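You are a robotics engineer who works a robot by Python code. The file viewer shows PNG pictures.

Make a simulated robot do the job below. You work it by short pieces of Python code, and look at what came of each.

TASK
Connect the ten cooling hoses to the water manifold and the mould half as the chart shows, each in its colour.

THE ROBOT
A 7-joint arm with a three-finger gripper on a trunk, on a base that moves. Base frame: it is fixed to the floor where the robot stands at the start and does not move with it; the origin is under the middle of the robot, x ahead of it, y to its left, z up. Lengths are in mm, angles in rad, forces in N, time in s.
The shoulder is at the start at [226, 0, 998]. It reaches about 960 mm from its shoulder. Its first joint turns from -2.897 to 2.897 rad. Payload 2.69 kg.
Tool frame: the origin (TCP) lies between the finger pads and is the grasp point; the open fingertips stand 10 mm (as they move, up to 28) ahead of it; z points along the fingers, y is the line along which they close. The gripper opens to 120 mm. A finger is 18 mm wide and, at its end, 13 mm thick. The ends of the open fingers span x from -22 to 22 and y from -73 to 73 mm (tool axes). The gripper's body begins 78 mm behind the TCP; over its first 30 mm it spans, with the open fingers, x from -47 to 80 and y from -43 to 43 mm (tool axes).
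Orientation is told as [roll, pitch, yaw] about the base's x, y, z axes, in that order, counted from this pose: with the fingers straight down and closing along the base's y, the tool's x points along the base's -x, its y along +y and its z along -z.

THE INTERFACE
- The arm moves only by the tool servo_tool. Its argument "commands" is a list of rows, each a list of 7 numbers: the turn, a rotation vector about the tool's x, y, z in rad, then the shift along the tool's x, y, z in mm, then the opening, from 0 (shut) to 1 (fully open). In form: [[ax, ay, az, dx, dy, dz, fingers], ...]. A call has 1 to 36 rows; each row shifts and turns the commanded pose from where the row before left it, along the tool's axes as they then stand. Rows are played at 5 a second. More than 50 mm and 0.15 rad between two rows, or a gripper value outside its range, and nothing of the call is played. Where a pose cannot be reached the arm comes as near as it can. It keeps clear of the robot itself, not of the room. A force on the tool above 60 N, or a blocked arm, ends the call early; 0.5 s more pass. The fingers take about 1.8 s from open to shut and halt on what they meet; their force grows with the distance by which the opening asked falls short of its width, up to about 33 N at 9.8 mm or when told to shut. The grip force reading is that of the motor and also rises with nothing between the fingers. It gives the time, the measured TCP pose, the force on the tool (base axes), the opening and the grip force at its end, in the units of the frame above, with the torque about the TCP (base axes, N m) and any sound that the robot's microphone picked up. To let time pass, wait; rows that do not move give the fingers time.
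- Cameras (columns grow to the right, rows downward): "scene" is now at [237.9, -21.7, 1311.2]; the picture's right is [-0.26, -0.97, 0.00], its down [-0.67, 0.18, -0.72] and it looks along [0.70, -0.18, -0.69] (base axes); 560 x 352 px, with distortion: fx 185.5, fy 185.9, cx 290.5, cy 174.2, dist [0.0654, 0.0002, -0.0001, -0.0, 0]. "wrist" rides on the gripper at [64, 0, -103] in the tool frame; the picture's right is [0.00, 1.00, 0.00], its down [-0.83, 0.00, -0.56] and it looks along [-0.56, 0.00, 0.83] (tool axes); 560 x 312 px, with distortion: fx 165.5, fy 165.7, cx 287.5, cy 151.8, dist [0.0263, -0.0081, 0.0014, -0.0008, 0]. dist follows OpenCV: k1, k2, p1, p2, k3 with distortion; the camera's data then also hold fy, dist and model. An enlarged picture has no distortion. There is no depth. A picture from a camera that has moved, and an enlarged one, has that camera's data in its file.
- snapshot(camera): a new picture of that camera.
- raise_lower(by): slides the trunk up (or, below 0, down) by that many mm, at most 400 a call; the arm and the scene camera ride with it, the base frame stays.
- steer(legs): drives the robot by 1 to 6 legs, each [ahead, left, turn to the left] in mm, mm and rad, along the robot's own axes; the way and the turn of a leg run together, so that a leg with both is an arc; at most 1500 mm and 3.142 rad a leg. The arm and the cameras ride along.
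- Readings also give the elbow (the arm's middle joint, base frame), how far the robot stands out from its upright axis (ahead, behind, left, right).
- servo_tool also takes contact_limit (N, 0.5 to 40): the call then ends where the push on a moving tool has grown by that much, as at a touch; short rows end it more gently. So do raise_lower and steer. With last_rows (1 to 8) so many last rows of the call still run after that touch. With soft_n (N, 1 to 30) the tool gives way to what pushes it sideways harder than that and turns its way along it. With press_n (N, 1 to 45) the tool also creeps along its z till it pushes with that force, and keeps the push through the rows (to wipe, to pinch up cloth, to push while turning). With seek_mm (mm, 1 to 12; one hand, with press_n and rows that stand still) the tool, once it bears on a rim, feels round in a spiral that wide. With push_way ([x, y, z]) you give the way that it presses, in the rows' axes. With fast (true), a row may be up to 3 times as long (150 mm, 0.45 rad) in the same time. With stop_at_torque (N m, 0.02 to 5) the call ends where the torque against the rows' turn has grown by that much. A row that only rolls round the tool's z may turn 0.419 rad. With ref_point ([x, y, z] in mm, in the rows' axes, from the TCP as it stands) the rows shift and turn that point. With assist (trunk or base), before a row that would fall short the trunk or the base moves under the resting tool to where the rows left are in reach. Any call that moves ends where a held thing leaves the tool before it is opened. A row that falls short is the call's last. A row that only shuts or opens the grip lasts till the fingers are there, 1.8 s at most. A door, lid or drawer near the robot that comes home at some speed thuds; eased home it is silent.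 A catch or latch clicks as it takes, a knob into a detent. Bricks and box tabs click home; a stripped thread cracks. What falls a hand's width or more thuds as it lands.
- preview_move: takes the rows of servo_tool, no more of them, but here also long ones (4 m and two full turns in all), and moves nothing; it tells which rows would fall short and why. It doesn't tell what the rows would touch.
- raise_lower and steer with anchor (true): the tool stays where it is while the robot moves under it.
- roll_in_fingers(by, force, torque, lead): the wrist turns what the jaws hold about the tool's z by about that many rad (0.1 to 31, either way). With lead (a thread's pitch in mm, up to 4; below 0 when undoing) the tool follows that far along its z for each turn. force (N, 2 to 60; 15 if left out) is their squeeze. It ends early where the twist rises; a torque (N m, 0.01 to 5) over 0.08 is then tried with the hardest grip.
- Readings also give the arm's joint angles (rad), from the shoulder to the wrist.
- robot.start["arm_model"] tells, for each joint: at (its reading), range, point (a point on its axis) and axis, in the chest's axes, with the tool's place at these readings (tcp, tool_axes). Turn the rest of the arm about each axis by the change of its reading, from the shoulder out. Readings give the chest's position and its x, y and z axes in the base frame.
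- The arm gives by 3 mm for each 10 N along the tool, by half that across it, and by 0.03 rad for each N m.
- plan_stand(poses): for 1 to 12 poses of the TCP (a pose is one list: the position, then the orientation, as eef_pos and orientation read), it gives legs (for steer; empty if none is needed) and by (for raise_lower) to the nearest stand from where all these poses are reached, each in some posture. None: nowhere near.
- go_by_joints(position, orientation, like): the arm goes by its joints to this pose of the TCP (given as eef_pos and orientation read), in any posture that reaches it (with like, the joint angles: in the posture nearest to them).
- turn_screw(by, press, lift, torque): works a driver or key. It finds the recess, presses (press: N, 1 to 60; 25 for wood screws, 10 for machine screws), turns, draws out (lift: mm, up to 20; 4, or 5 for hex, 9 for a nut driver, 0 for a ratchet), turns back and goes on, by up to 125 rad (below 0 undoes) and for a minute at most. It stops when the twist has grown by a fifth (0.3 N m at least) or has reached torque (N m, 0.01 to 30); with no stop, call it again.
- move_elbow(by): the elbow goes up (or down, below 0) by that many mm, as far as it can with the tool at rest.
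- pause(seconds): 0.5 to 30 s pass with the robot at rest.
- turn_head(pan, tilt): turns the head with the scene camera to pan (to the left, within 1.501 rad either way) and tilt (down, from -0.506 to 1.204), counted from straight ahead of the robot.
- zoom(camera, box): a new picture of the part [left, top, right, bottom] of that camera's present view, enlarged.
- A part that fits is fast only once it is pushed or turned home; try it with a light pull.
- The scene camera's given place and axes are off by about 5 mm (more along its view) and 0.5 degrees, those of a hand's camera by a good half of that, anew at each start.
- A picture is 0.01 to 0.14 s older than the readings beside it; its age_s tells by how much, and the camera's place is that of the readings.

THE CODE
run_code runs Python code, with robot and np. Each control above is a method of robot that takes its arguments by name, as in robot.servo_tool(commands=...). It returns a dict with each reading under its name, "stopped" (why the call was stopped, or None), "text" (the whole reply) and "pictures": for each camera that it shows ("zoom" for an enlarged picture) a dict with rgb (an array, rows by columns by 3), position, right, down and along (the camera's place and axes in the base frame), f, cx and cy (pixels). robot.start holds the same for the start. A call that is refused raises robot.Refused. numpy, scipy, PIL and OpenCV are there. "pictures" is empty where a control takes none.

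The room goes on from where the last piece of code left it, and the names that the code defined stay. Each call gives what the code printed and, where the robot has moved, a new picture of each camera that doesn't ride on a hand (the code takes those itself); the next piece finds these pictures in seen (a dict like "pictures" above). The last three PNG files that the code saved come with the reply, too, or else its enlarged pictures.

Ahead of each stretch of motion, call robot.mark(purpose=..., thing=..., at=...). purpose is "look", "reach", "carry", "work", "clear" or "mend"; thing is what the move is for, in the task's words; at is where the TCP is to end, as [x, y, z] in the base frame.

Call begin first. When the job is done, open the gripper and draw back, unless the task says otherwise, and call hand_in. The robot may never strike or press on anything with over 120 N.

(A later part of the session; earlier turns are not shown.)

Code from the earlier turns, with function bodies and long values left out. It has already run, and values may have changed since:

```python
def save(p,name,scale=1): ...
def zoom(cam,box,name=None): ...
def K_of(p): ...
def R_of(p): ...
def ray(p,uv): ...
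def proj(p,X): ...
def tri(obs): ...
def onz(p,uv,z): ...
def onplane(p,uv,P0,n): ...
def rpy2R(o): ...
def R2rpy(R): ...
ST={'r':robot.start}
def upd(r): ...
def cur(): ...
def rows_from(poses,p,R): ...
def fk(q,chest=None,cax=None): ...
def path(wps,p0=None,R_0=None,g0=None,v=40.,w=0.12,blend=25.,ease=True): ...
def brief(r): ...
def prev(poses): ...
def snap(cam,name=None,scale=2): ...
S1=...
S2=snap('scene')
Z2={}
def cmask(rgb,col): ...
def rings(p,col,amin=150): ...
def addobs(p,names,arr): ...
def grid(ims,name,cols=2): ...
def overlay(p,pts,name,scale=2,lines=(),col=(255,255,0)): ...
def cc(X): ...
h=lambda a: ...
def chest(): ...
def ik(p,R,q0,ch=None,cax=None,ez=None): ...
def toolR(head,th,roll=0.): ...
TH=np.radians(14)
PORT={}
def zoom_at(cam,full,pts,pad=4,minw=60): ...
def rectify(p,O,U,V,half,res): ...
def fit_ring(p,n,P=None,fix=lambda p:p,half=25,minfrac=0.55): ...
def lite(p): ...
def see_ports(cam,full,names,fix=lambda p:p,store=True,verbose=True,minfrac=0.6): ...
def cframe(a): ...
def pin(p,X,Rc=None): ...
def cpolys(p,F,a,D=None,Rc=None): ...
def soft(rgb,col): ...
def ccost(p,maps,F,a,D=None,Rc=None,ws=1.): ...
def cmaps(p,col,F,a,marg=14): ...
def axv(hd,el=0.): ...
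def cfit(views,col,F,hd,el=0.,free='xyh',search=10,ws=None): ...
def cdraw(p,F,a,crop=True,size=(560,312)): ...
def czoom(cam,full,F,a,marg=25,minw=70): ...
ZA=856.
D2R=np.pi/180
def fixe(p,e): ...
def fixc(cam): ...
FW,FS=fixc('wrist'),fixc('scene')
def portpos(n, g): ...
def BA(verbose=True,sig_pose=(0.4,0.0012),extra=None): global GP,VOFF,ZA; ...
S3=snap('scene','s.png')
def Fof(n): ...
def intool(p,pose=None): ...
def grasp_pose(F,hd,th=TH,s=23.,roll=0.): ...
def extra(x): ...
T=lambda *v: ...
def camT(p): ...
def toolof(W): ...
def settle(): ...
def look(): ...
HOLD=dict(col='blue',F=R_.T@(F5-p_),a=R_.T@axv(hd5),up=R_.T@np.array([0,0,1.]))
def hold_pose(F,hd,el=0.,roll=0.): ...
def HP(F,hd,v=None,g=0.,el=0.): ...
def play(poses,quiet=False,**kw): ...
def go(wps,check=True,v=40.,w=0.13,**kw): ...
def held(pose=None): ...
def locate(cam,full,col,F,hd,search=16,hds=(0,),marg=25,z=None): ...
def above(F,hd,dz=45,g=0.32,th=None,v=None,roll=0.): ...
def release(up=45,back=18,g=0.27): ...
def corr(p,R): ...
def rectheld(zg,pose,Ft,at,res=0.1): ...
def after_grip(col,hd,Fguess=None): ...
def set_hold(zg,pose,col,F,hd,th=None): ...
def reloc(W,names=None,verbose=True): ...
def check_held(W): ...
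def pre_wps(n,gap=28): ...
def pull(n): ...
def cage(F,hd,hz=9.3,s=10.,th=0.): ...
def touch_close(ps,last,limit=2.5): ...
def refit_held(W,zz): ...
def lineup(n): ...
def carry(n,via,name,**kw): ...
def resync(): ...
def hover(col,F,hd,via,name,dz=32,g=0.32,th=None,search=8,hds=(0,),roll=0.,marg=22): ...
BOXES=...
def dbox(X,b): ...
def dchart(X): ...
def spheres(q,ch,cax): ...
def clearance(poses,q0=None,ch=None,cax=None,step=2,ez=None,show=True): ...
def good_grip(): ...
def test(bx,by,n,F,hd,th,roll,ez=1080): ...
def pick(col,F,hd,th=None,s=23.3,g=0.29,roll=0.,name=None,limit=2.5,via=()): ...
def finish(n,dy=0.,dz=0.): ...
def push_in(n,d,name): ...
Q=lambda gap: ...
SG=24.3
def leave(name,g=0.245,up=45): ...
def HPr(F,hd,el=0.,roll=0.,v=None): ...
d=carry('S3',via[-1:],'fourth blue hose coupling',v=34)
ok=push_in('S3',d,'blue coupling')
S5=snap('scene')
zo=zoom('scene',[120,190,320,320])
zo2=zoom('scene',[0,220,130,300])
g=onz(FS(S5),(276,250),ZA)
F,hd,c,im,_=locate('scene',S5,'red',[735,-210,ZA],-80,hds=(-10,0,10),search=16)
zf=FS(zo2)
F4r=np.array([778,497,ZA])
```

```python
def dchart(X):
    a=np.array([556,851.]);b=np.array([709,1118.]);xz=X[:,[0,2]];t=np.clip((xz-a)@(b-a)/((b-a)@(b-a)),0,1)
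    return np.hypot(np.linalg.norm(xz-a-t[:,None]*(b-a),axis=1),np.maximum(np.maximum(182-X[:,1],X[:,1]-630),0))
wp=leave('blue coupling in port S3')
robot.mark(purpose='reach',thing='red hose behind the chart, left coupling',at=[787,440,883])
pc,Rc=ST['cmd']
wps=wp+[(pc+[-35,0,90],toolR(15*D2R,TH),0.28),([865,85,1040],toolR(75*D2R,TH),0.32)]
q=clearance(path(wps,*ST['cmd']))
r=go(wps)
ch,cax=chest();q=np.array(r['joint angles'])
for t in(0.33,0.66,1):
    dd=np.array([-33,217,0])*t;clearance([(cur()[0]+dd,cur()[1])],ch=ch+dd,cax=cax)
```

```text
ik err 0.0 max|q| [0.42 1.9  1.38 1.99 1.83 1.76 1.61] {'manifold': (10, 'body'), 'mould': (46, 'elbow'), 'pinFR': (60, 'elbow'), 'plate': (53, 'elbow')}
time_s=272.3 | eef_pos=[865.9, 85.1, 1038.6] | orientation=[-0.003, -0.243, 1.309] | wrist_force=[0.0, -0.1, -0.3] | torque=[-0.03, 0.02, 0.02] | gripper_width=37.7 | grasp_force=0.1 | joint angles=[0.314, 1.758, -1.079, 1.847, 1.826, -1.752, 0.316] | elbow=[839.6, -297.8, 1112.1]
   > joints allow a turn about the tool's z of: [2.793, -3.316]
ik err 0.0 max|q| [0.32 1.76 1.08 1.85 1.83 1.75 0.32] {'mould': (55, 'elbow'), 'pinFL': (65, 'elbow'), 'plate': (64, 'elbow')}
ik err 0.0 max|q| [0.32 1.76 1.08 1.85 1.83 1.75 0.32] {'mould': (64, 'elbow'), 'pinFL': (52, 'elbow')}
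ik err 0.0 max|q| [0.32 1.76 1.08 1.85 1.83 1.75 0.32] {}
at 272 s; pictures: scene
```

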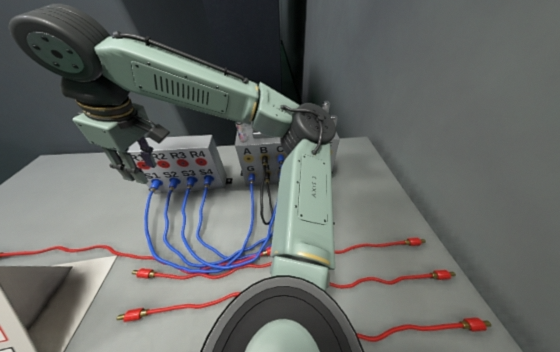

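```python
r=upd(robot.steer(legs=[[-33,217,0]]));brief(r);print(r['robot x, y, heading'],r['chest position'])
W=look();resync();F=np.array([784,468,ZA]);hd=90;TH5=8*D2R;RO5=6*D2R
via=[([815,410,985],toolR(88*D2R,TH5,RO5),0.3)]
clearance(path(via+[above(F,hd,57,th=TH5,roll=RO5),above(F,hd,0,th=TH5,roll=RO5)],*ST['cmd']),step=1)
S5=snap('scene');save(W,'w.png',2)
```

```text
time_s=274.8 | eef_pos=[833.1, 301.8, 1037.6] | orientation=[-0.003, -0.243, 1.307] | wrist_force=[0.7, -1.0, -0.4] | torque=[0.04, -0.05, -0.01] | gripper_width=37.7 | grasp_force=0.1 | joint angles=[0.314, 1.759, -1.079, 1.845, 1.826, -1.752, 0.318] | elbow=[809.9, -81.0, 1114.7]
[241.6, 2.2, 0.001] [367.6, -0.8, 1030.1]
ik err 0.0 max|q| [0.28 1.75 1.37 1.82 1.82 1.75 0.3 ] {'manifold': (32, 'elbow'), 'chart': (47, 'fore')}
at 275 s; pictures: scene, w.png
```

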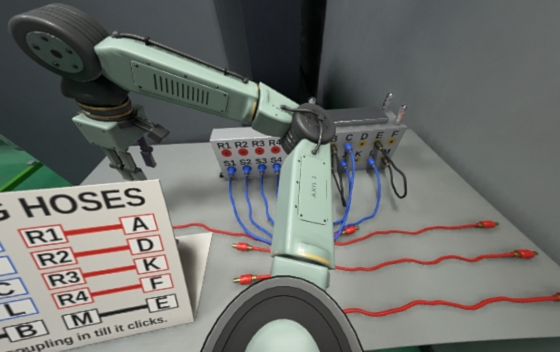

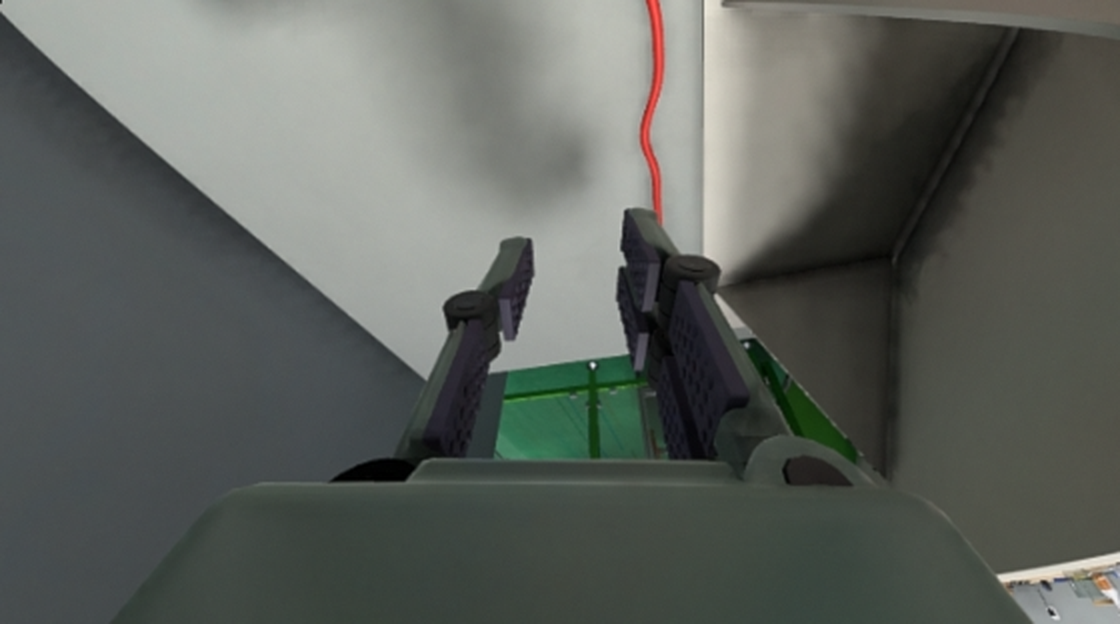

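```python
F2,hd2,c=hover('red',F,hd,via,'red hose behind the chart, left coupling',dz=36,th=TH5,roll=RO5,g=0.29,search=12)
gp,gR=grasp_pose(F2,hd2*D2R,TH5,SG,RO5);clearance([ST['pose'],(gp,gR)],step=1)
```

```text
time_s=276.7 | eef_pos=[786.5, 442.8, 917.7] | orientation=[0.108, -0.134, 1.555] | wrist_force=[0.6, -0.4, -0.4] | torque=[-0.05, 0.01, 0.02] | gripper_width=34.3 | grasp_force=0.0 | joint angles=[-0.073, 1.641, -1.33, 1.613, 1.738, -1.658, 0.157] | elbow=[822.1, 60.9, 1061.9]
   > joints allow a turn about the tool's z of: [2.967, -3.142]
pose-cmd [ 0.05 -0.49 -0.47] eef-cmd [0.29 0.78 0.57]
seen [784.56 464.12 859.54] 88.5 -827
ik err 0.0 max|q| [0.07 1.64 1.38 1.67 1.74 1.66 0.19] {'manifold': (32, 'elbow'), 'chart': (46, 'fore')}
at 277 s; pictures: scene, w.png, z1.png
```

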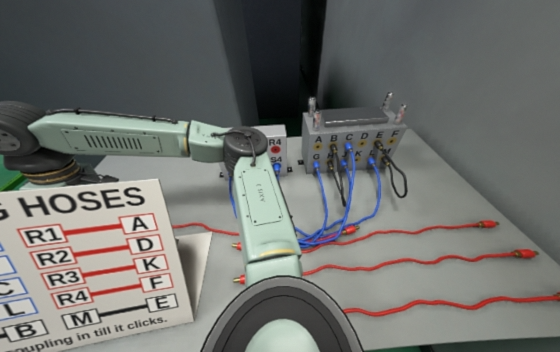

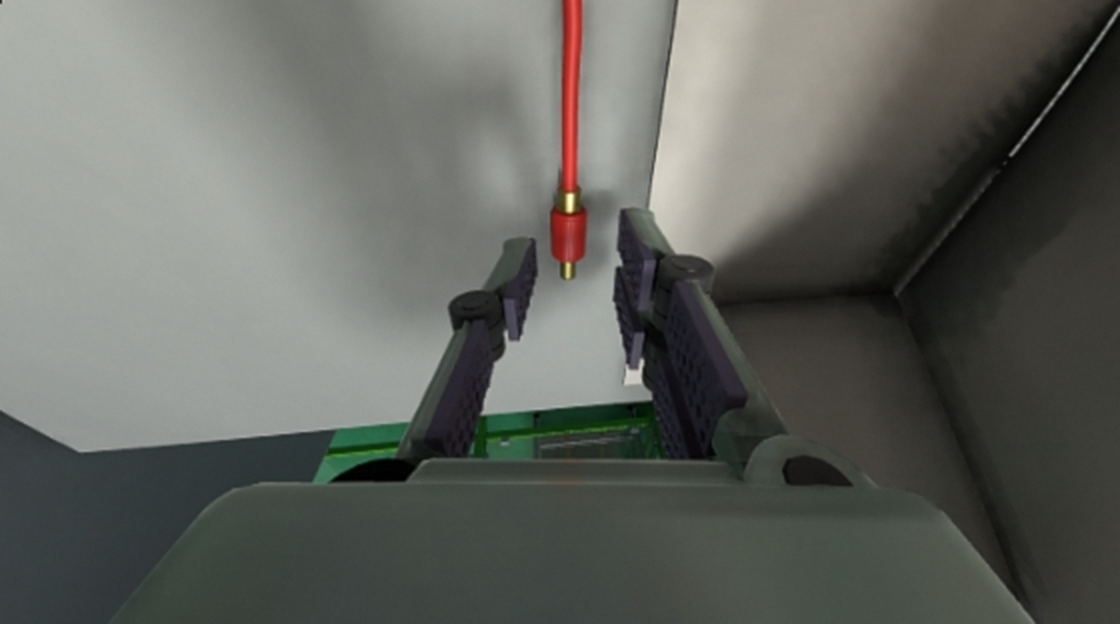

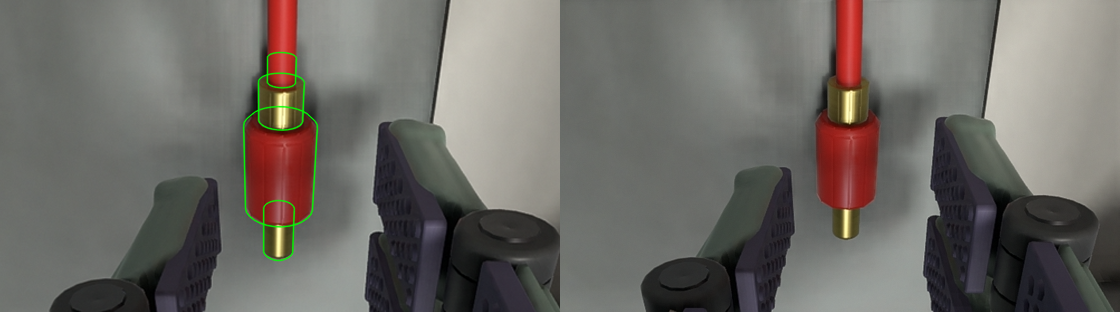

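```python
def pick_rolled(col,F2,hd2,th,roll,rise=1.5,g=0.27):
    gp,gR=grasp_pose(F2+[0,0,rise],hd2*D2R,th,SG,roll);gp,gR=corr(gp,gR)
    ps=path([(gp+[0,0,5],gR,g,9)],*ST['cmd'],ease=False)+[(gp+[0,0,5-1.5*k],gR,g) for k in range(1,10)]
    r=touch_close(ps,[0.]);W=look();p_,R_=ST['pose'];dzz=(p_[2]-cur()[0][2])/2
    zg=czoom('wrist',FW(W),F2,axv(hd2*D2R),marg=5,minw=50);zf=FW(zg)
    Fa,ha,_,c=cfit([zf],col,[F2[0],F2[1],ZA+dzz],hd2*D2R,search=0);Fz,hz,_,c2=cfit([zf],col,Fa,ha,free='xyzh',search=0)
    Ft=R_.T@(Fa-p_);at=R_.T@axv(ha);print('on table',Ft,at*1000,c,'free',R_.T@(Fz-p_),c2,p_,cur()[0]);grid([cdraw(zf,Fa,axv(ha))],'z1.png')
    HOLD.update(col=col,F=Ft,a=at,up=np.array([-at[2],0,at[0]]),zg=zg,zpose=ST['pose']);return Fa,ha/D2R
Fa,ha=pick_rolled('red',F2,hd2,TH5,RO5)
up=[HPr(Fa+[6,3,30],ha,0,6,20),HPr([860,510,1050],82,15,3),HPr([900,525,1280],65,50,0),HPr([900,490,1545],45,88,0)]
ps=path(up,*ST['cmd'],v=28);clearance(ps);t=prev(ps)
```

```text
time_s=280.6 | eef_pos=[785.3, 438.9, 881.7] | orientation=[0.108, -0.138, 1.533] | wrist_force=[-0.7, 0.7, 0.2] | torque=[-0.02, 0.0, -0.01] | gripper_width=18.7 | grasp_force=32.9 | joint angles=[-0.047, 1.581, -1.367, 1.663, 1.681, -1.618, 0.183] | elbow=[822.4, 51.4, 1040.2]
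   > mean force: [-0.22, -0.17, -0.11]
   > joints allow a turn about the tool's z of: [2.793, -3.142]
   > a touch in row 10; it went on from row 14
on table [-24.24   0.32  25.39] [-990.42   -0.81  138.07] -755.4356583393602 free [-25.7    0.27  27.86] -771.9248147822108 [786.03 436.79 881.72] [785.3 438.9 881.7]
ik err 0.0 max|q| [0.08 2.16 1.36 1.66 1.73 1.65 0.83] {'manifold': (32, 'elbow'), 'chart': (47, 'fore')}
every row is in reach
at 281 s; pictures: scene, z1.png
```

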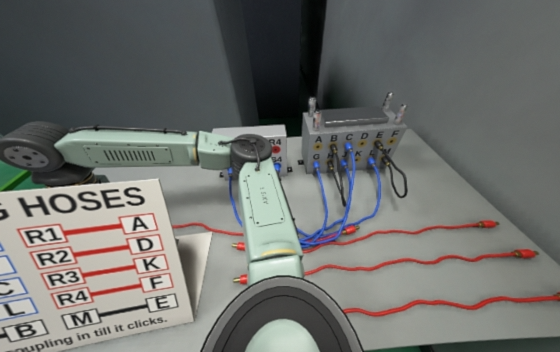

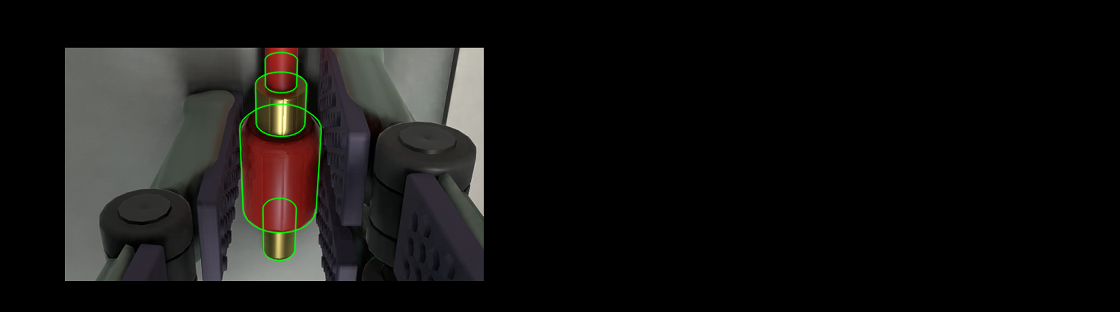

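```python
robot.mark(purpose='carry',thing='first red hose coupling to mould port A',at=list(map(float,HP(PORT['A']-[28,0,0],0)[0])))
r=go(up[:3],v=26)
S5=snap('scene','s.png');zo=zoom('scene',[160,140,420,290]);save(zo,'z1.png',2)
```

```text
time_s=284.6 | eef_pos=[884.8, 494.0, 1273.7] | orientation=[0.01, -1.012, 1.128] | wrist_force=[-0.6, 0.0, -0.8] | torque=[-0.01, -0.01, -0.01] | gripper_width=18.7 | grasp_force=33.0 | joint angles=[0.005, 1.936, -0.944, 1.438, 1.464, -1.29, 0.443] | elbow=[796.1, 25.8, 1174.2]
   > joints allow a turn about the tool's z of: [2.618, -3.316]
at 285 s; pictures: scene, s.png, z1.png
```

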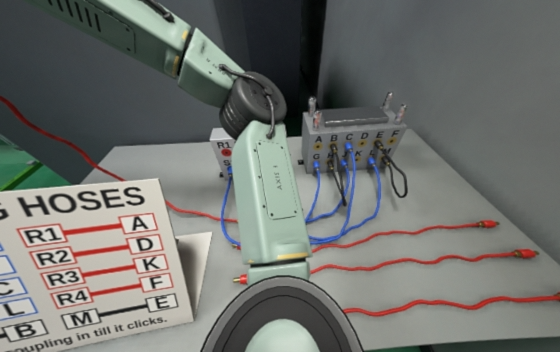

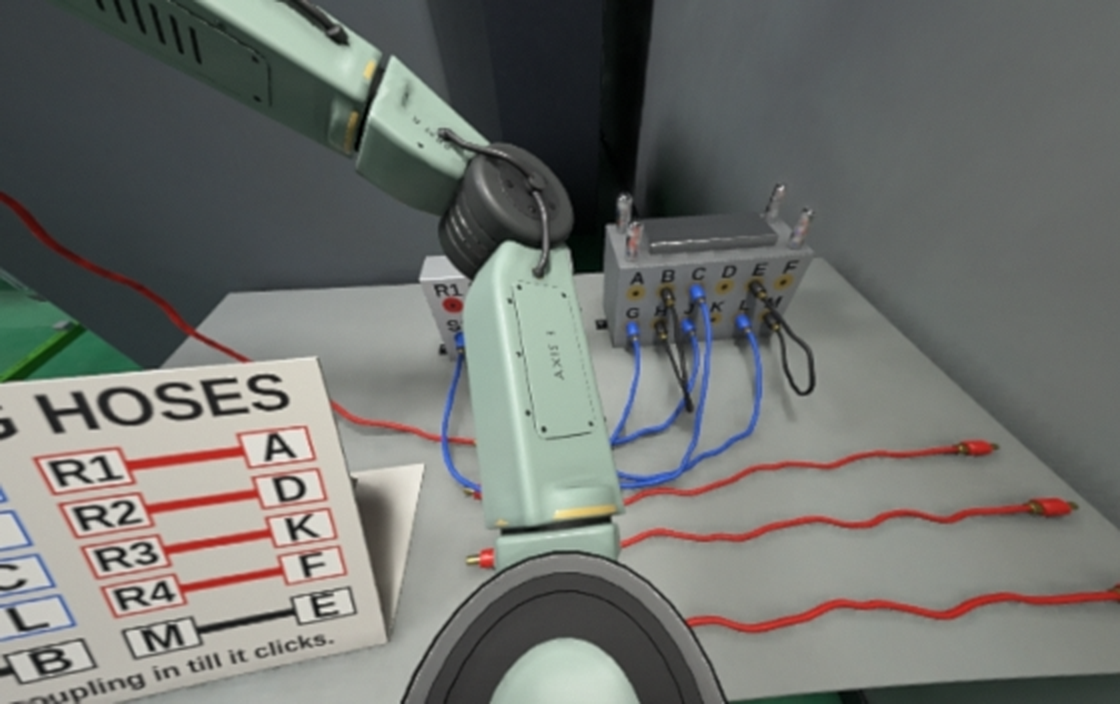

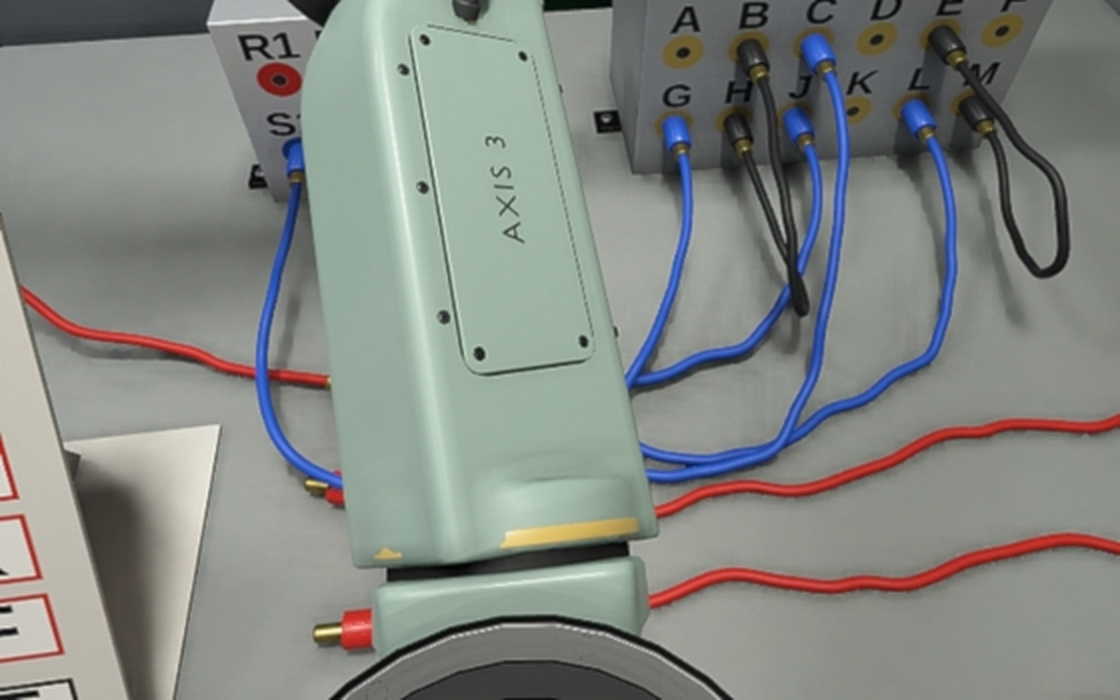

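```python
r=go(up[3:],v=28)
S5=snap('scene','s.png')
via=[HP([900,340,1510],20,el=82),HP([890,130,1350],-10,el=55),HP([865,-70,1150],-20,el=20),HP([860,-140,1030],-6,el=3)]
ps=path(via+pre_wps('A'),*ST['cmd'],v=32);clearance(ps+[HP(PORT['A'],0)]);prev(ps)
```

```text
time_s=287.1 | eef_pos=[883.6, 471.8, 1519.6] | orientation=[3.12, -1.467, -2.332] | wrist_force=[0.3, -0.2, -1.0] | torque=[-0.02, 0.02, 0.02] | gripper_width=18.7 | grasp_force=32.5 | joint angles=[-0.251, 1.991, -0.67, 1.325, 0.625, -1.253, 0.637] | elbow=[768.7, 102.9, 1199.1]
   > joints allow a turn about the tool's z of: [3.491, -3.84]
ik err 19.3 max|q| [1.32 2.16 1.04 2.08 1.85 2.01 1.4 ] {'mould': (52, 'body'), 'pinFL': (14, 'body'), 'plate': (39, 'body'), 'chart': (55, 'upper')}
every row is in reach
at 287 s; pictures: scene, s.png
```

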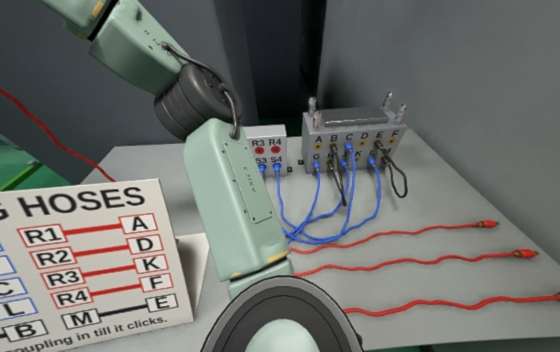

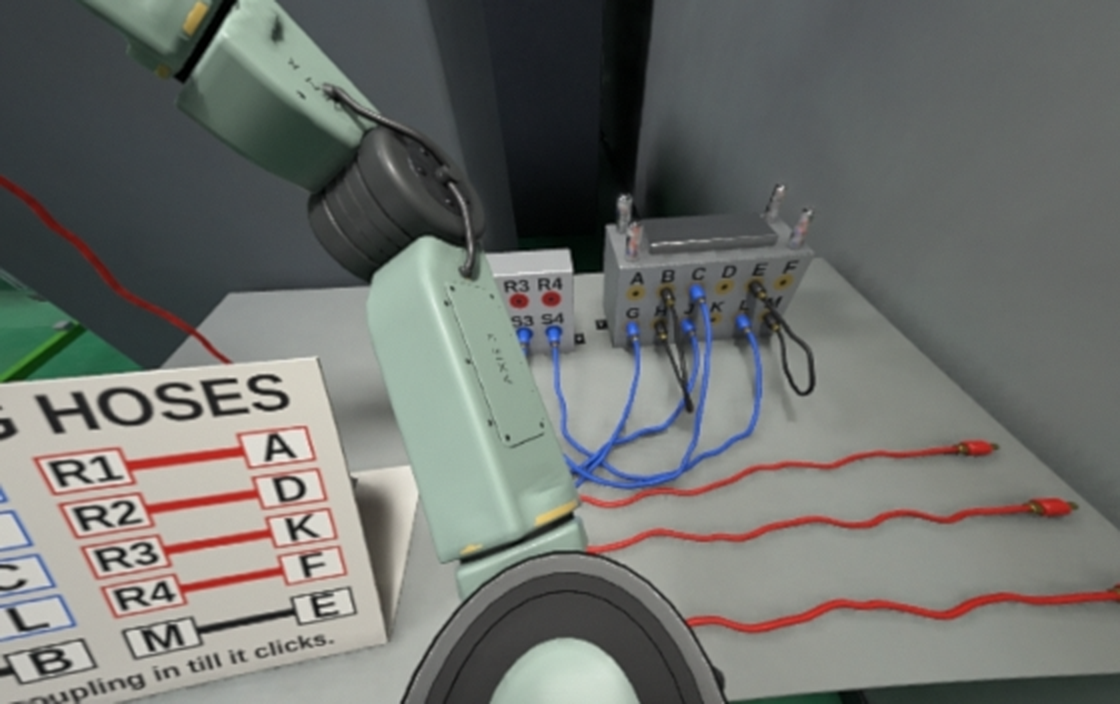

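```python
via=[HP([900,340,1510],20,el=84),HP([895,130,1350],-10,el=60),HP([870,-70,1150],-20,el=27),HP([862,-140,1030],-6,el=5)]
d=carry('A',via,'first red hose coupling',v=32)
S5=snap('scene','z2.png')
```

```text
time_s=292.2 | eef_pos=[879.5, 291.3, 1478.9] | orientation=[1.273, -1.537, -0.986] | wrist_force=[-0.6, -0.1, -0.8] | torque=[0.01, 0.0, 0.04] | gripper_width=18.7 | grasp_force=32.7 | joint angles=[-1.412, 1.848, 0.384, 1.651, -1.121, -1.382, -0.452] | elbow=[533.6, 331.2, 1160.9]
   > joints allow a turn about the tool's z of: [1.92, -3.84]
   > the upper arm leant on something, up to 45 N
   > hardest press of base, trunk or arm so far: 66 N
   > stops so far: 1
   > stopped in row 8: the arm was blocked (upper arm on something outside); the commanded pose is now the measured one
STOPPED stopped in row 8: the arm was blocked (upper arm on something outside); the commanded pose is now the measured one
no ports seen
A tip to port [  30.68 -442.15 -541.16] axis [150.12  10.89 988.61] pose-cmd [-0.38 -1.19 -1.17]
in-hand change: along 0.2 side -0.0 yaw -0.8 deg, tip side -0.5 -579
at 292 s; hardest press of base, trunk or arm so far: 66 N; pictures: scene, w.png, z1.png, z2.png
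```

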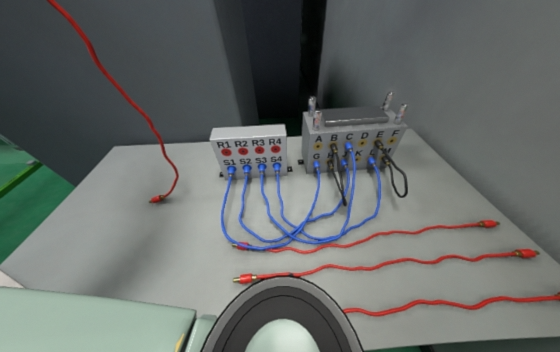

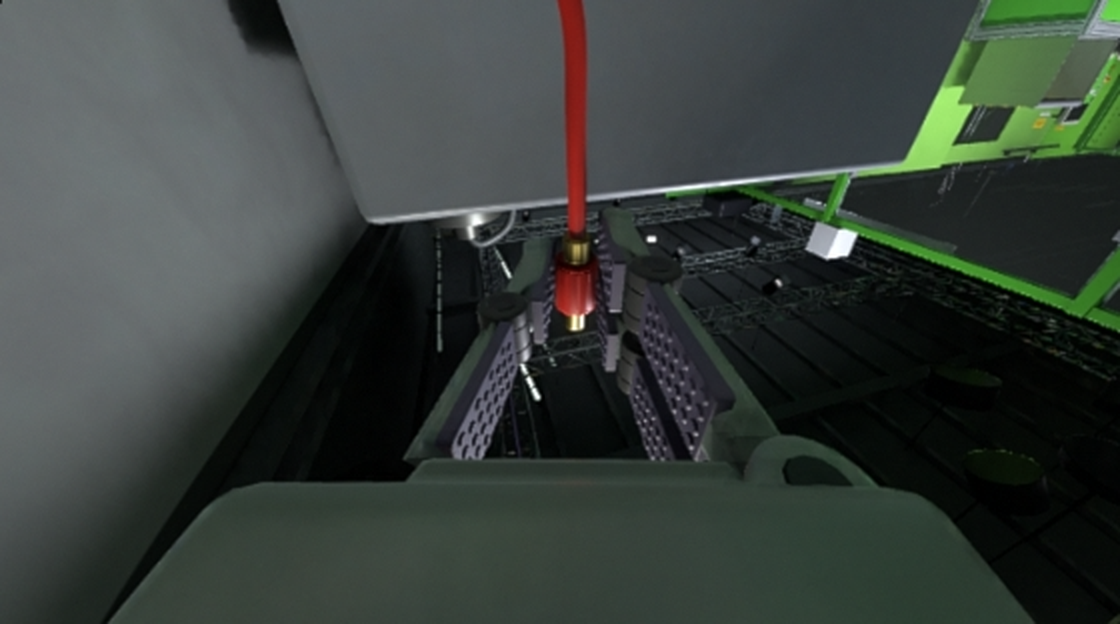

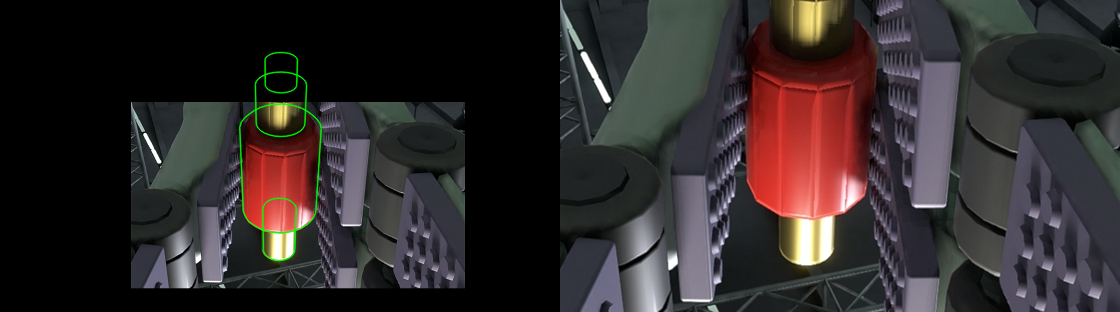

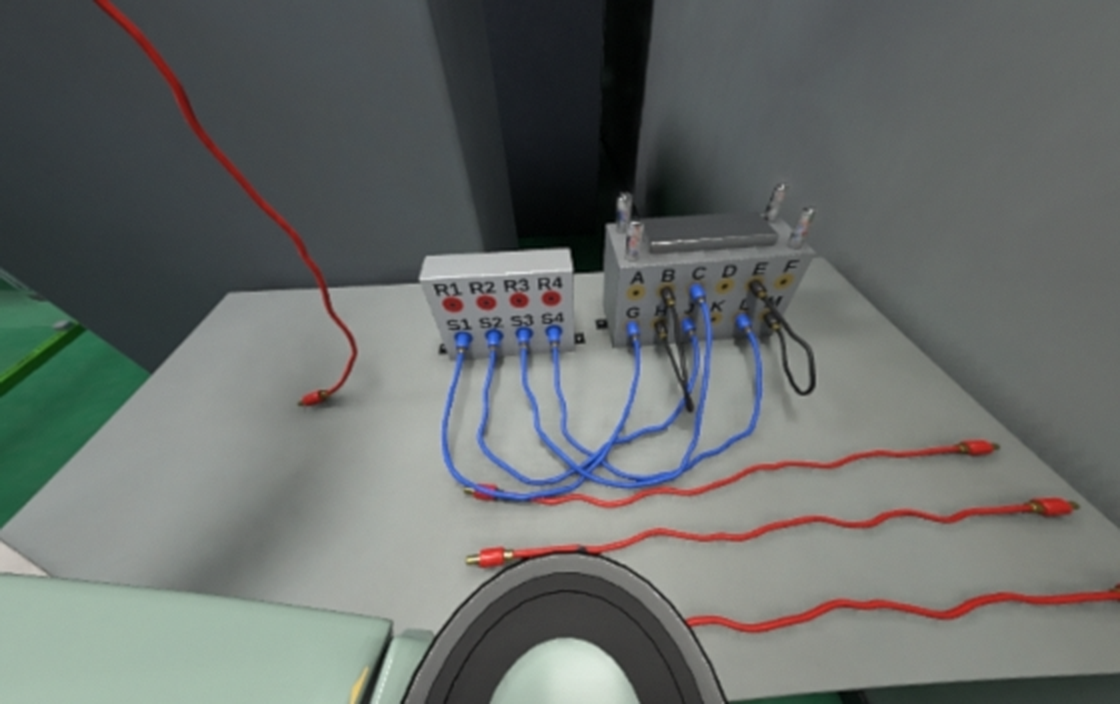

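```python
robot.mark(purpose='look',thing='chart',at=list(map(float,cur()[0])))
r=upd(robot.turn_head(pan=1.0,tilt=0.65));print(r['text']);Sc=snap('scene','s.png')
```

```text
time_s: 294.0
eef_pos: [879.6, 291.7, 1478.8]
orientation: [1.273, -1.537, -0.986]
wrist_force: [0.2, 0.6, -0.1]
torque: [-0.01, -0.03, -0.04]
gripper_width: 18.7
grasp_force: 32.8
joint angles: [-1.412, 1.847, 0.384, 1.651, -1.121, -1.382, -0.45]
elbow: [534.9, 329.5, 1155.6]
trunk travel left (down, up): [-604.0, 9.0]
robot x, y, heading: [241.5, 2.5, 0.001]
stands out: [672.0, 306.0, 395.0, 306.0]
chest position: [368.7, -1.3, 1028.5]
chest axes: [[1.0, 0.0013, 0.0], [-0.0013, 1.0, 0.0], [0.0, 0.0, 1.0]]
head pan, tilt: [1.0, 0.649]
hardest press of base, trunk or arm so far: 66 N
stops so far: 1
at 294 s; hardest press of base, trunk or arm so far: 66 N; pictures: scene, s.png
```

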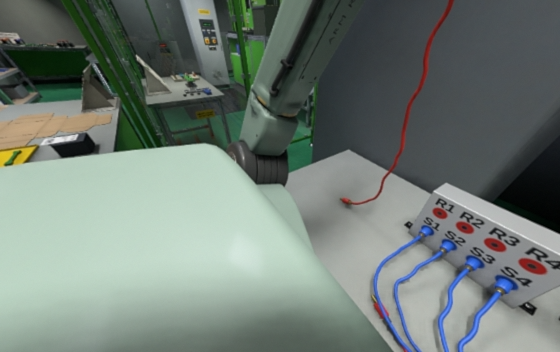

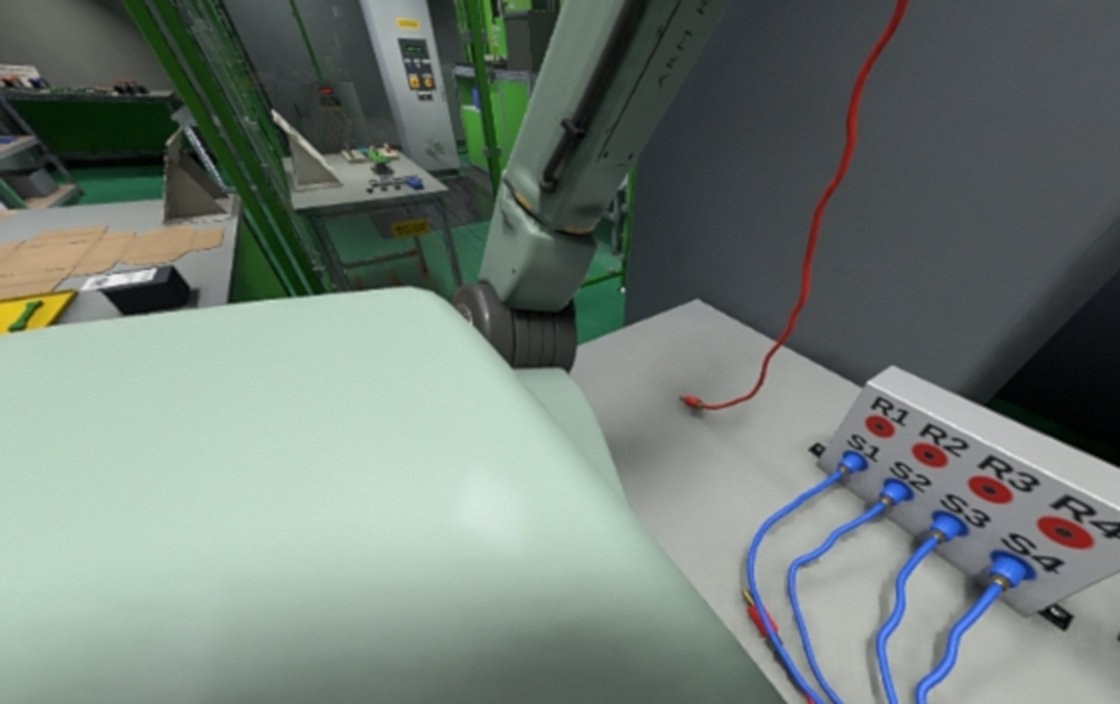

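```python
r=upd(robot.turn_head(pan=0.4,tilt=0.85));Sc=snap('scene','s.png');print([l for l in r['text'].split('\n') if 'heard' in l or 'lean' in l])
```

```text
[]
at 295 s; hardest press of base, trunk or arm so far: 66 N; pictures: scene, s.png
```

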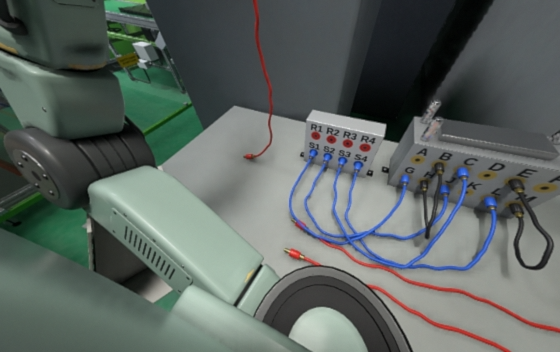

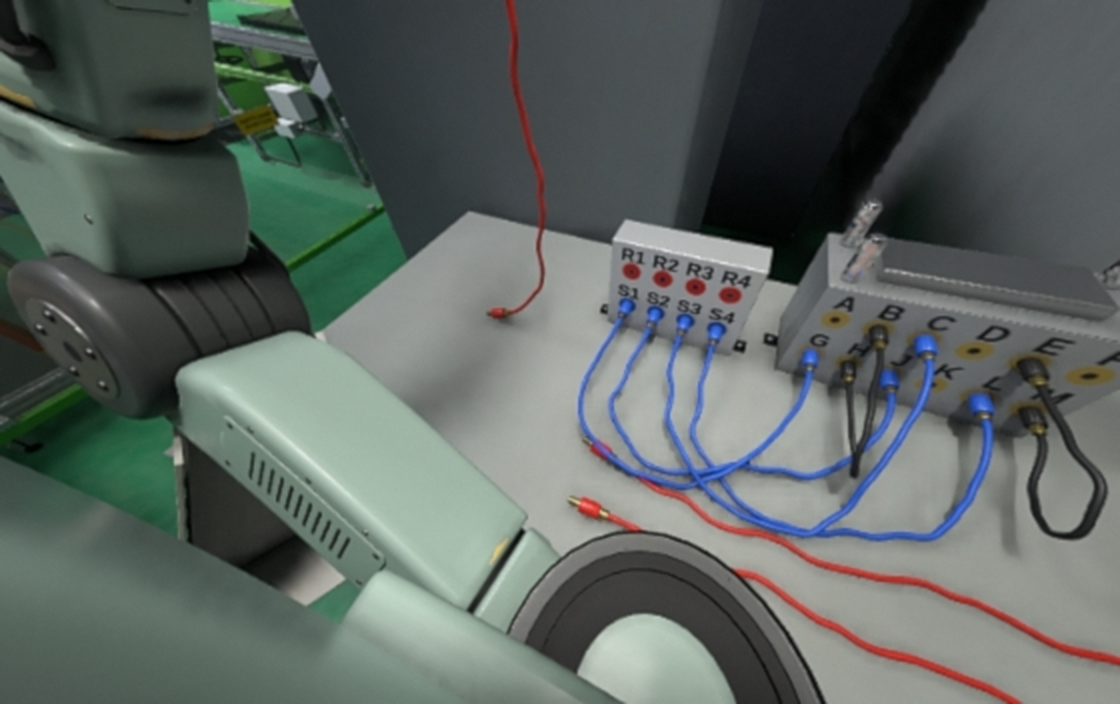

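```python
zA=zoom('scene',[70,195,190,310]);save(zA,'z1.png',2)
zB=zoom('scene',[135,145,185,190]);save(zB,'z2.png',2)
zC=zoom('scene',[70,205,120,280]);save(zC,'z3.png',2)
print(zA['position'],zA['f'])
```

```text
[ 471.7   30.9 1333.8] 590.4
at 295 s; hardest press of base, trunk or arm so far: 66 N; pictures: z1.png, z2.png, z3.png
```

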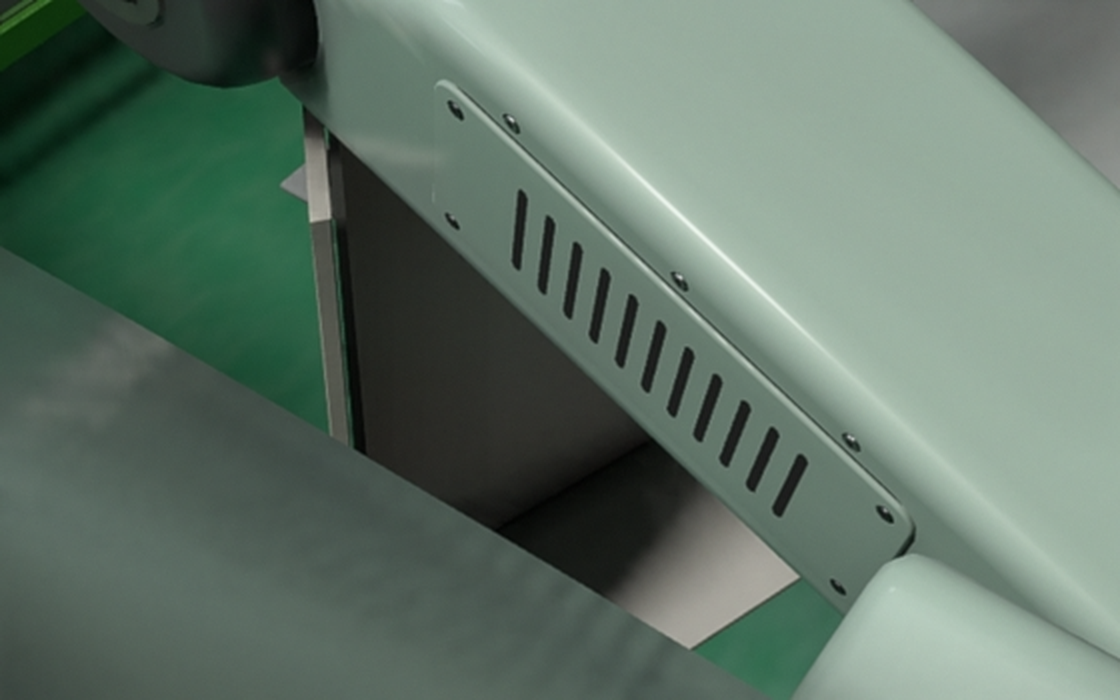

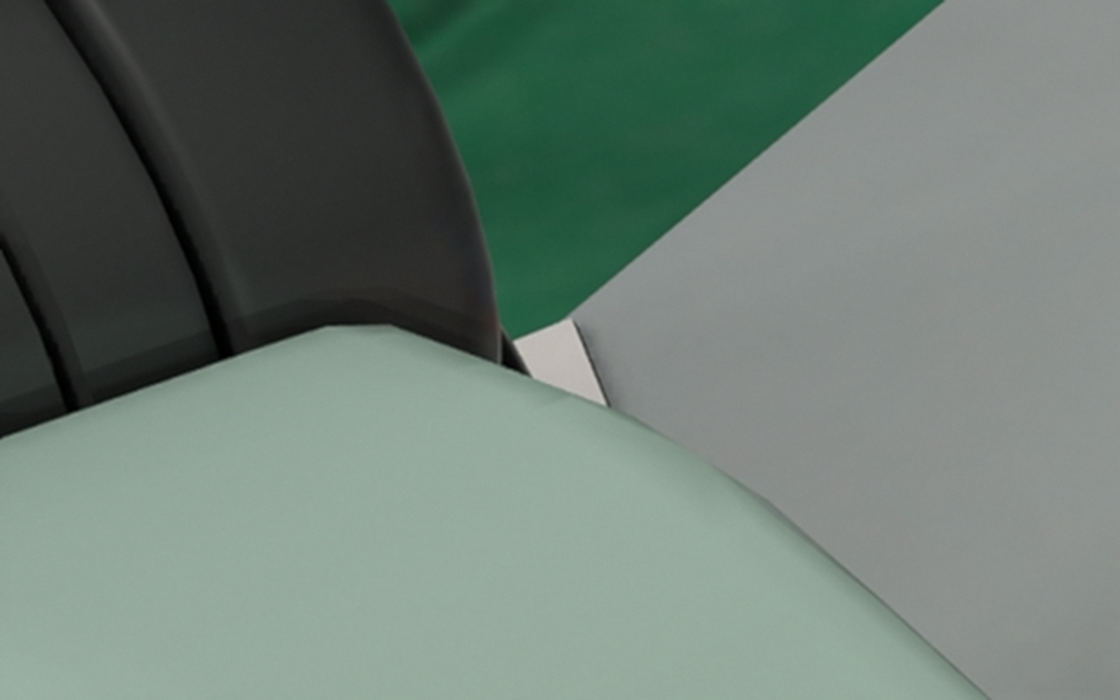

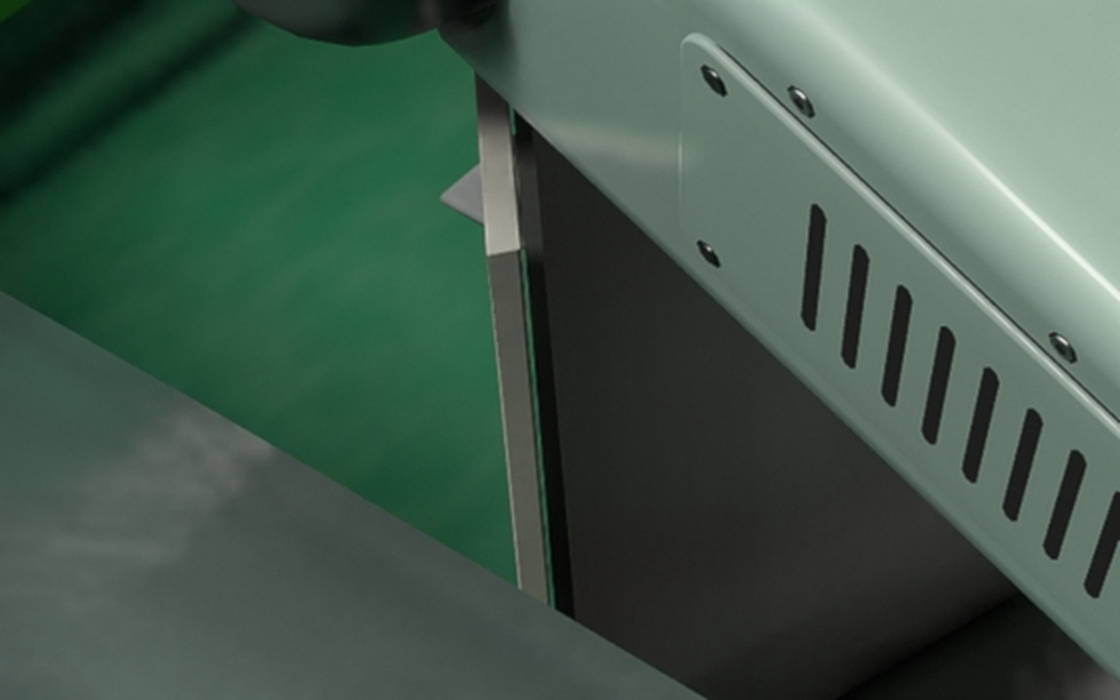

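```python
a,b,c_=FS(zA),FS(zB),FS(zC)
print('table corner',onz(c_,h((441,198)),851))
print('foot corner far',onz(b,h((572,318)),853),'edge pts',onz(b,h((515,341)),853),onz(b,h((607,405)),853))
print('foot right edge',onz(a,h((800,577)),853),onz(a,h((690,649)),853))
print('rib foot line',onz(a,h((497,527)),853),onz(a,h((652,439)),853))
for z_ in(1118,1100,1080): print('top corner',z_,onz(c_,h((504,252)),z_),'top edge',onz(c_,h((492,90)),z_))
o=FS(Z2['chart'])
print('orig: bottom right',onz(o,(421,336),851),'foot back right',onz(o,(465,226),851),'bottom left',onz(o,(104,277),851))
n=np.cross([0,1,0],[709-557,0,1116-851]);print('orig top right',onplane(o,(446,58),[557,0,851],n),'top left',onplane(o,(95,26),[557,0,851],n))
print(tri([(FS(S1),h((293,223))),(FS(S3),h((304,346))),(o,(446,58))]))
q=np.array(ST['r']['joint angles']);print(fk(q,*chest())[2])
```

```text
table corner [478.13 633.29 851.  ]
foot corner far [721.14 629.73 853.  ] edge pts [710.73 635.92 853.  ] [703.97 601.16 853.  ]
foot right edge [449.7  301.66 853.  ] [418.05 320.51 853.  ]
rib foot line [419.03 417.31 853.  ] [463.61 389.71 853.  ]
top corner 1118 [ 469.23  287.37 1118.  ] top edge [ 484.15  312.22 1118.  ]
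top corner 1100 [ 469.56  308.45 1100.  ] top edge [ 485.7   335.33 1100.  ]
top corner 1080 [ 469.93  331.88 1080.  ] top edge [ 487.42  361.   1080.  ]
orig: bottom right [556.13 179.86 851.  ] foot back right [750.87 183.61 851.  ] bottom left [547.08 602.82 851.  ]
orig top right [ 707.84  182.3  1113.97] top left [ 706.48  614.16 1111.6 ]
(array([ 696.97,  178.81, 1119.67]), [0.7, 0.2, 1.0])
[[ 468.7    -1.17 1128.5 ]
 [ 468.7    -1.17 1028.5 ]
 [ 484.98  101.49 1057.97]
 [ 534.67  330.04 1158.13]
 [ 577.44  318.35 1270.21]
 [ 655.06  224.53 1482.48]
 [ 722.19  244.37 1481.79]]
at 295 s; hardest press of base, trunk or arm so far: 66 N; pictures: none, as the robot has not moved
```

```python
CH={'o':np.array([504,269.]),'ang':np.radians(-31)}   # near back corner of the foot, and turn
def tochart(X):
    c,s=np.cos(CH['ang']),np.sin(CH['ang']);d=X[:,:2]-CH['o'];return np.c_[746+c*d[:,0]+s*d[:,1],184-s*d[:,0]+c*d[:,1],X[:,2]]
def dchart(X):
    X=tochart(X);a=np.array([556,851.]);b=np.array([709,1118.]);xz=X[:,[0,2]];t=np.clip((xz-a)@(b-a)/((b-a)@(b-a)),0,1)
    return np.hypot(np.linalg.norm(xz-a-t[:,None]*(b-a),axis=1),np.maximum(np.maximum(182-X[:,1],X[:,1]-612),0))
def jpath(q0,q1,n=10):
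    ch,cax=chest()
    for t in np.linspace(0,1,n+1):
        q=q0+t*(q1-q0);p,R,pts,_=fk(q,ch,cax);S=spheres(q,ch,cax);X=np.array([s[1] for s in S]);r=np.array([s[2] for s in S])
        print(round(t,1),'tcp',p.round(),'z',R[:,2].round(2),'elbow',pts[3].round(),'chart',round((dchart(X)-r).min()),'other',round(min((dbox(X,b)-r).min() for b in BOXES.values())))
q0=np.array(ST['r']['joint angles'])
for Ft,hd_,el_ in[([880,-60,1130],-15,15),([870,130,1250],0,35),([860,60,1160],0,20)]:
    tp,tR,_=HP(Ft,hd_,el=el_);q1,e,pts=ik(tp,tR,[0.8,1.9,-1.0,1.8,1.6,-1.7,1.0],ez=1170);print(Ft,q1,e);jpath(q0,q1,5)
```

```text
[880, -60, 1130] [ 1.19  1.9  -0.77  2.02  1.87 -1.97  1.24] 0.0002638249551552038
0.0 tcp [ 881.  291. 1480.] z [ 0.96  0.28 -0.01] elbow [ 535.  330. 1158.] chart -29 other 154
0.2 tcp [ 861.  193. 1585.] z [0.89 0.27 0.36] elbow [ 683.  257. 1164.] chart 120 other 156
0.4 tcp [ 815.  190. 1603.] z [0.79 0.41 0.45] elbow [ 778.  123. 1168.] chart 208 other 131
0.6 tcp [ 847.  207. 1500.] z [0.86 0.49 0.13] elbow [ 799.  -39. 1170.] chart 256 other 114
0.8 tcp [ 905.  118. 1316.] z [ 0.86  0.23 -0.46] elbow [ 741. -192. 1171.] chart 295 other 150
1.0 tcp [ 849.  -52. 1144.] z [ 0.38 -0.1  -0.92] elbow [ 616. -300. 1170.] chart 320 other 158
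[870, 130, 1250] [ 0.72  2.11 -0.66  1.94  1.68 -2.01  1.35] 0.259208972897127
0.0 tcp [ 881.  291. 1480.] z [ 0.96  0.28 -0.01] elbow [ 535.  330. 1158.] chart -29 other 154
0.2 tcp [ 844.  204. 1591.] z [0.88 0.33 0.35] elbow [ 656.  270. 1178.] chart 97 other 160
0.4 tcp [ 765.  200. 1632.] z [0.73 0.46 0.49] elbow [ 740.  170. 1196.] chart 180 other 166
0.6 tcp [ 744.  252. 1567.] z [0.74 0.62 0.27] elbow [ 777.   48. 1211.] chart 227 other 163
0.8 tcp [ 799.  247. 1417.] z [ 0.85  0.47 -0.23] elbow [ 763.  -75. 1226.] chart 261 other 159
1.0 tcp [ 835.  130. 1252.] z [ 0.68  0.   -0.73] elbow [ 704. -179. 1238.] chart 287 other 178
[860, 60, 1160] [ 0.9   1.93 -0.67  2.05  1.87 -2.01  1.31] 0.05119301893248164
0.0 tcp [ 881.  291. 1480.] z [ 0.96  0.28 -0.01] elbow [ 535.  330. 1158.] chart -29 other 154
0.2 tcp [ 853.  207. 1583.] z [0.88 0.33 0.35] elbow [ 668.  268. 1166.] chart 104 other 157
0.4 tcp [ 789.  209. 1607.] z [0.74 0.49 0.47] elbow [ 761.  156. 1172.] chart 192 other 147
0.6 tcp [ 788.  248. 1515.] z [0.76 0.63 0.17] elbow [ 798.   17. 1177.] chart 239 other 123
0.8 tcp [ 840.  205. 1340.] z [ 0.81  0.44 -0.4 ] elbow [ 773. -125. 1180.] chart 277 other 121
1.0 tcp [ 827.   60. 1171.] z [ 0.47  0.   -0.88] elbow [ 690. -243. 1182.] chart 306 other 162
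at 295 s; hardest press of base, trunk or arm so far: 66 N; pictures: none, as the robot has not moved
```

```python
for Ft,hd_,el_ in[([920,330,1270],25,40),([930,380,1300],35,45)]:
    tp,tR,_=HP(Ft,hd_,el=el_);q1,e,pts=ik(tp,tR,[0.2,1.95,-0.9,1.6,1.4,-1.5,0.9],ez=1180);print(Ft,q1,e);jpath(q0,q1,8)
```

```text
[920, 330, 1270] [ 0.12  1.93 -0.75  1.67  1.22 -1.97  0.98] 0.000442883546409897
0.0 tcp [ 881.  291. 1480.] z [ 0.96  0.28 -0.01] elbow [ 535.  330. 1158.] chart -29 other 154
0.1 tcp [ 858.  273. 1543.] z [0.92 0.34 0.18] elbow [ 591.  311. 1163.] chart 21 other 156
0.2 tcp [ 823.  276. 1586.] z [0.85 0.42 0.31] elbow [ 643.  283. 1168.] chart 77 other 157
0.4 tcp [ 791.  299. 1600.] z [0.78 0.51 0.35] elbow [ 689.  247. 1171.] chart 127 other 158
0.5 tcp [ 774.  335. 1581.] z [0.73 0.61 0.29] elbow [ 728.  204. 1174.] chart 164 other 159
0.6 tcp [ 781.  369. 1530.] z [0.73 0.68 0.12] elbow [ 760.  155. 1177.] chart 192 other 151
0.8 tcp [ 810.  383. 1454.] z [ 0.75  0.65 -0.12] elbow [ 782.  101. 1178.] chart 214 other 136
0.9 tcp [ 851.  367. 1362.] z [ 0.75  0.53 -0.4 ] elbow [ 794.   44. 1180.] chart 231 other 127
1.0 tcp [ 888.  315. 1269.] z [ 0.67  0.31 -0.67] elbow [ 797.  -15. 1180.] chart 248 other 126
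[930, 380, 1300] [ 0.06  1.93 -0.75  1.58  1.18 -1.81  0.81] 0.0004795706907890196
0.0 tcp [ 881.  291. 1480.] z [ 0.96  0.28 -0.01] elbow [ 535.  330. 1158.] chart -29 other 154
0.1 tcp [ 858.  278. 1546.] z [0.92 0.34 0.19] elbow [ 589.  312. 1163.] chart 19 other 156
0.2 tcp [ 824.  284. 1592.] z [0.85 0.41 0.33] elbow [ 639.  286. 1168.] chart 73 other 157
0.4 tcp [ 793.  310. 1609.] z [0.77 0.51 0.38] elbow [ 684.  252. 1171.] chart 123 other 158
0.5 tcp [ 777.  349. 1594.] z [0.72 0.62 0.33] elbow [ 723.  211. 1174.] chart 159 other 159
0.6 tcp [ 785.  387. 1548.] z [0.7  0.69 0.17] elbow [ 754.  165. 1177.] chart 186 other 155
0.8 tcp [ 815.  408. 1476.] z [ 0.71  0.7  -0.06] elbow [ 777.  114. 1178.] chart 210 other 139
0.9 tcp [ 859.  400. 1389.] z [ 0.71  0.62 -0.33] elbow [ 792.   59. 1180.] chart 227 other 129
1.0 tcp [ 902.  360. 1296.] z [ 0.65  0.46 -0.6 ] elbow [ 797.    3. 1180.] chart 243 other 126
at 295 s; hardest press of base, trunk or arm so far: 66 N; pictures: none, as the robot has not moved
```

```python
robot.mark(purpose='mend',thing='take the elbow off the chart',at=list(map(float,tp)))
r=upd(robot.go_by_joints(position=list(map(float,tp)),orientation=list(map(float,R2rpy(tR))),like=list(map(float,q1))));brief(r)
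W=look();resync();Sc=snap('scene','s.png')
```

```text
Traceback (most recent call last):
  File "code112", line 3, in <module>
    r=upd(robot.go_by_joints(position=list(map(float,tp)),orientation=list(map(float,R2rpy(tR))),like=list(map(float,q1))));brief(r)
          ~~~~~~~~~~~~~~~~~~^^^^^^^^^^^^^^^^^^^^^^^^^^^^^^^^^^^^^^^^^^^^^^^^^^^^^^^^^^^^^^^^^^^^^^^^^^^^^^^^^^^^^^^^^^^^^^
Refused: it found no way there; nothing moved
at 295 s; hardest press of base, trunk or arm so far: 66 N; pictures: scene
```

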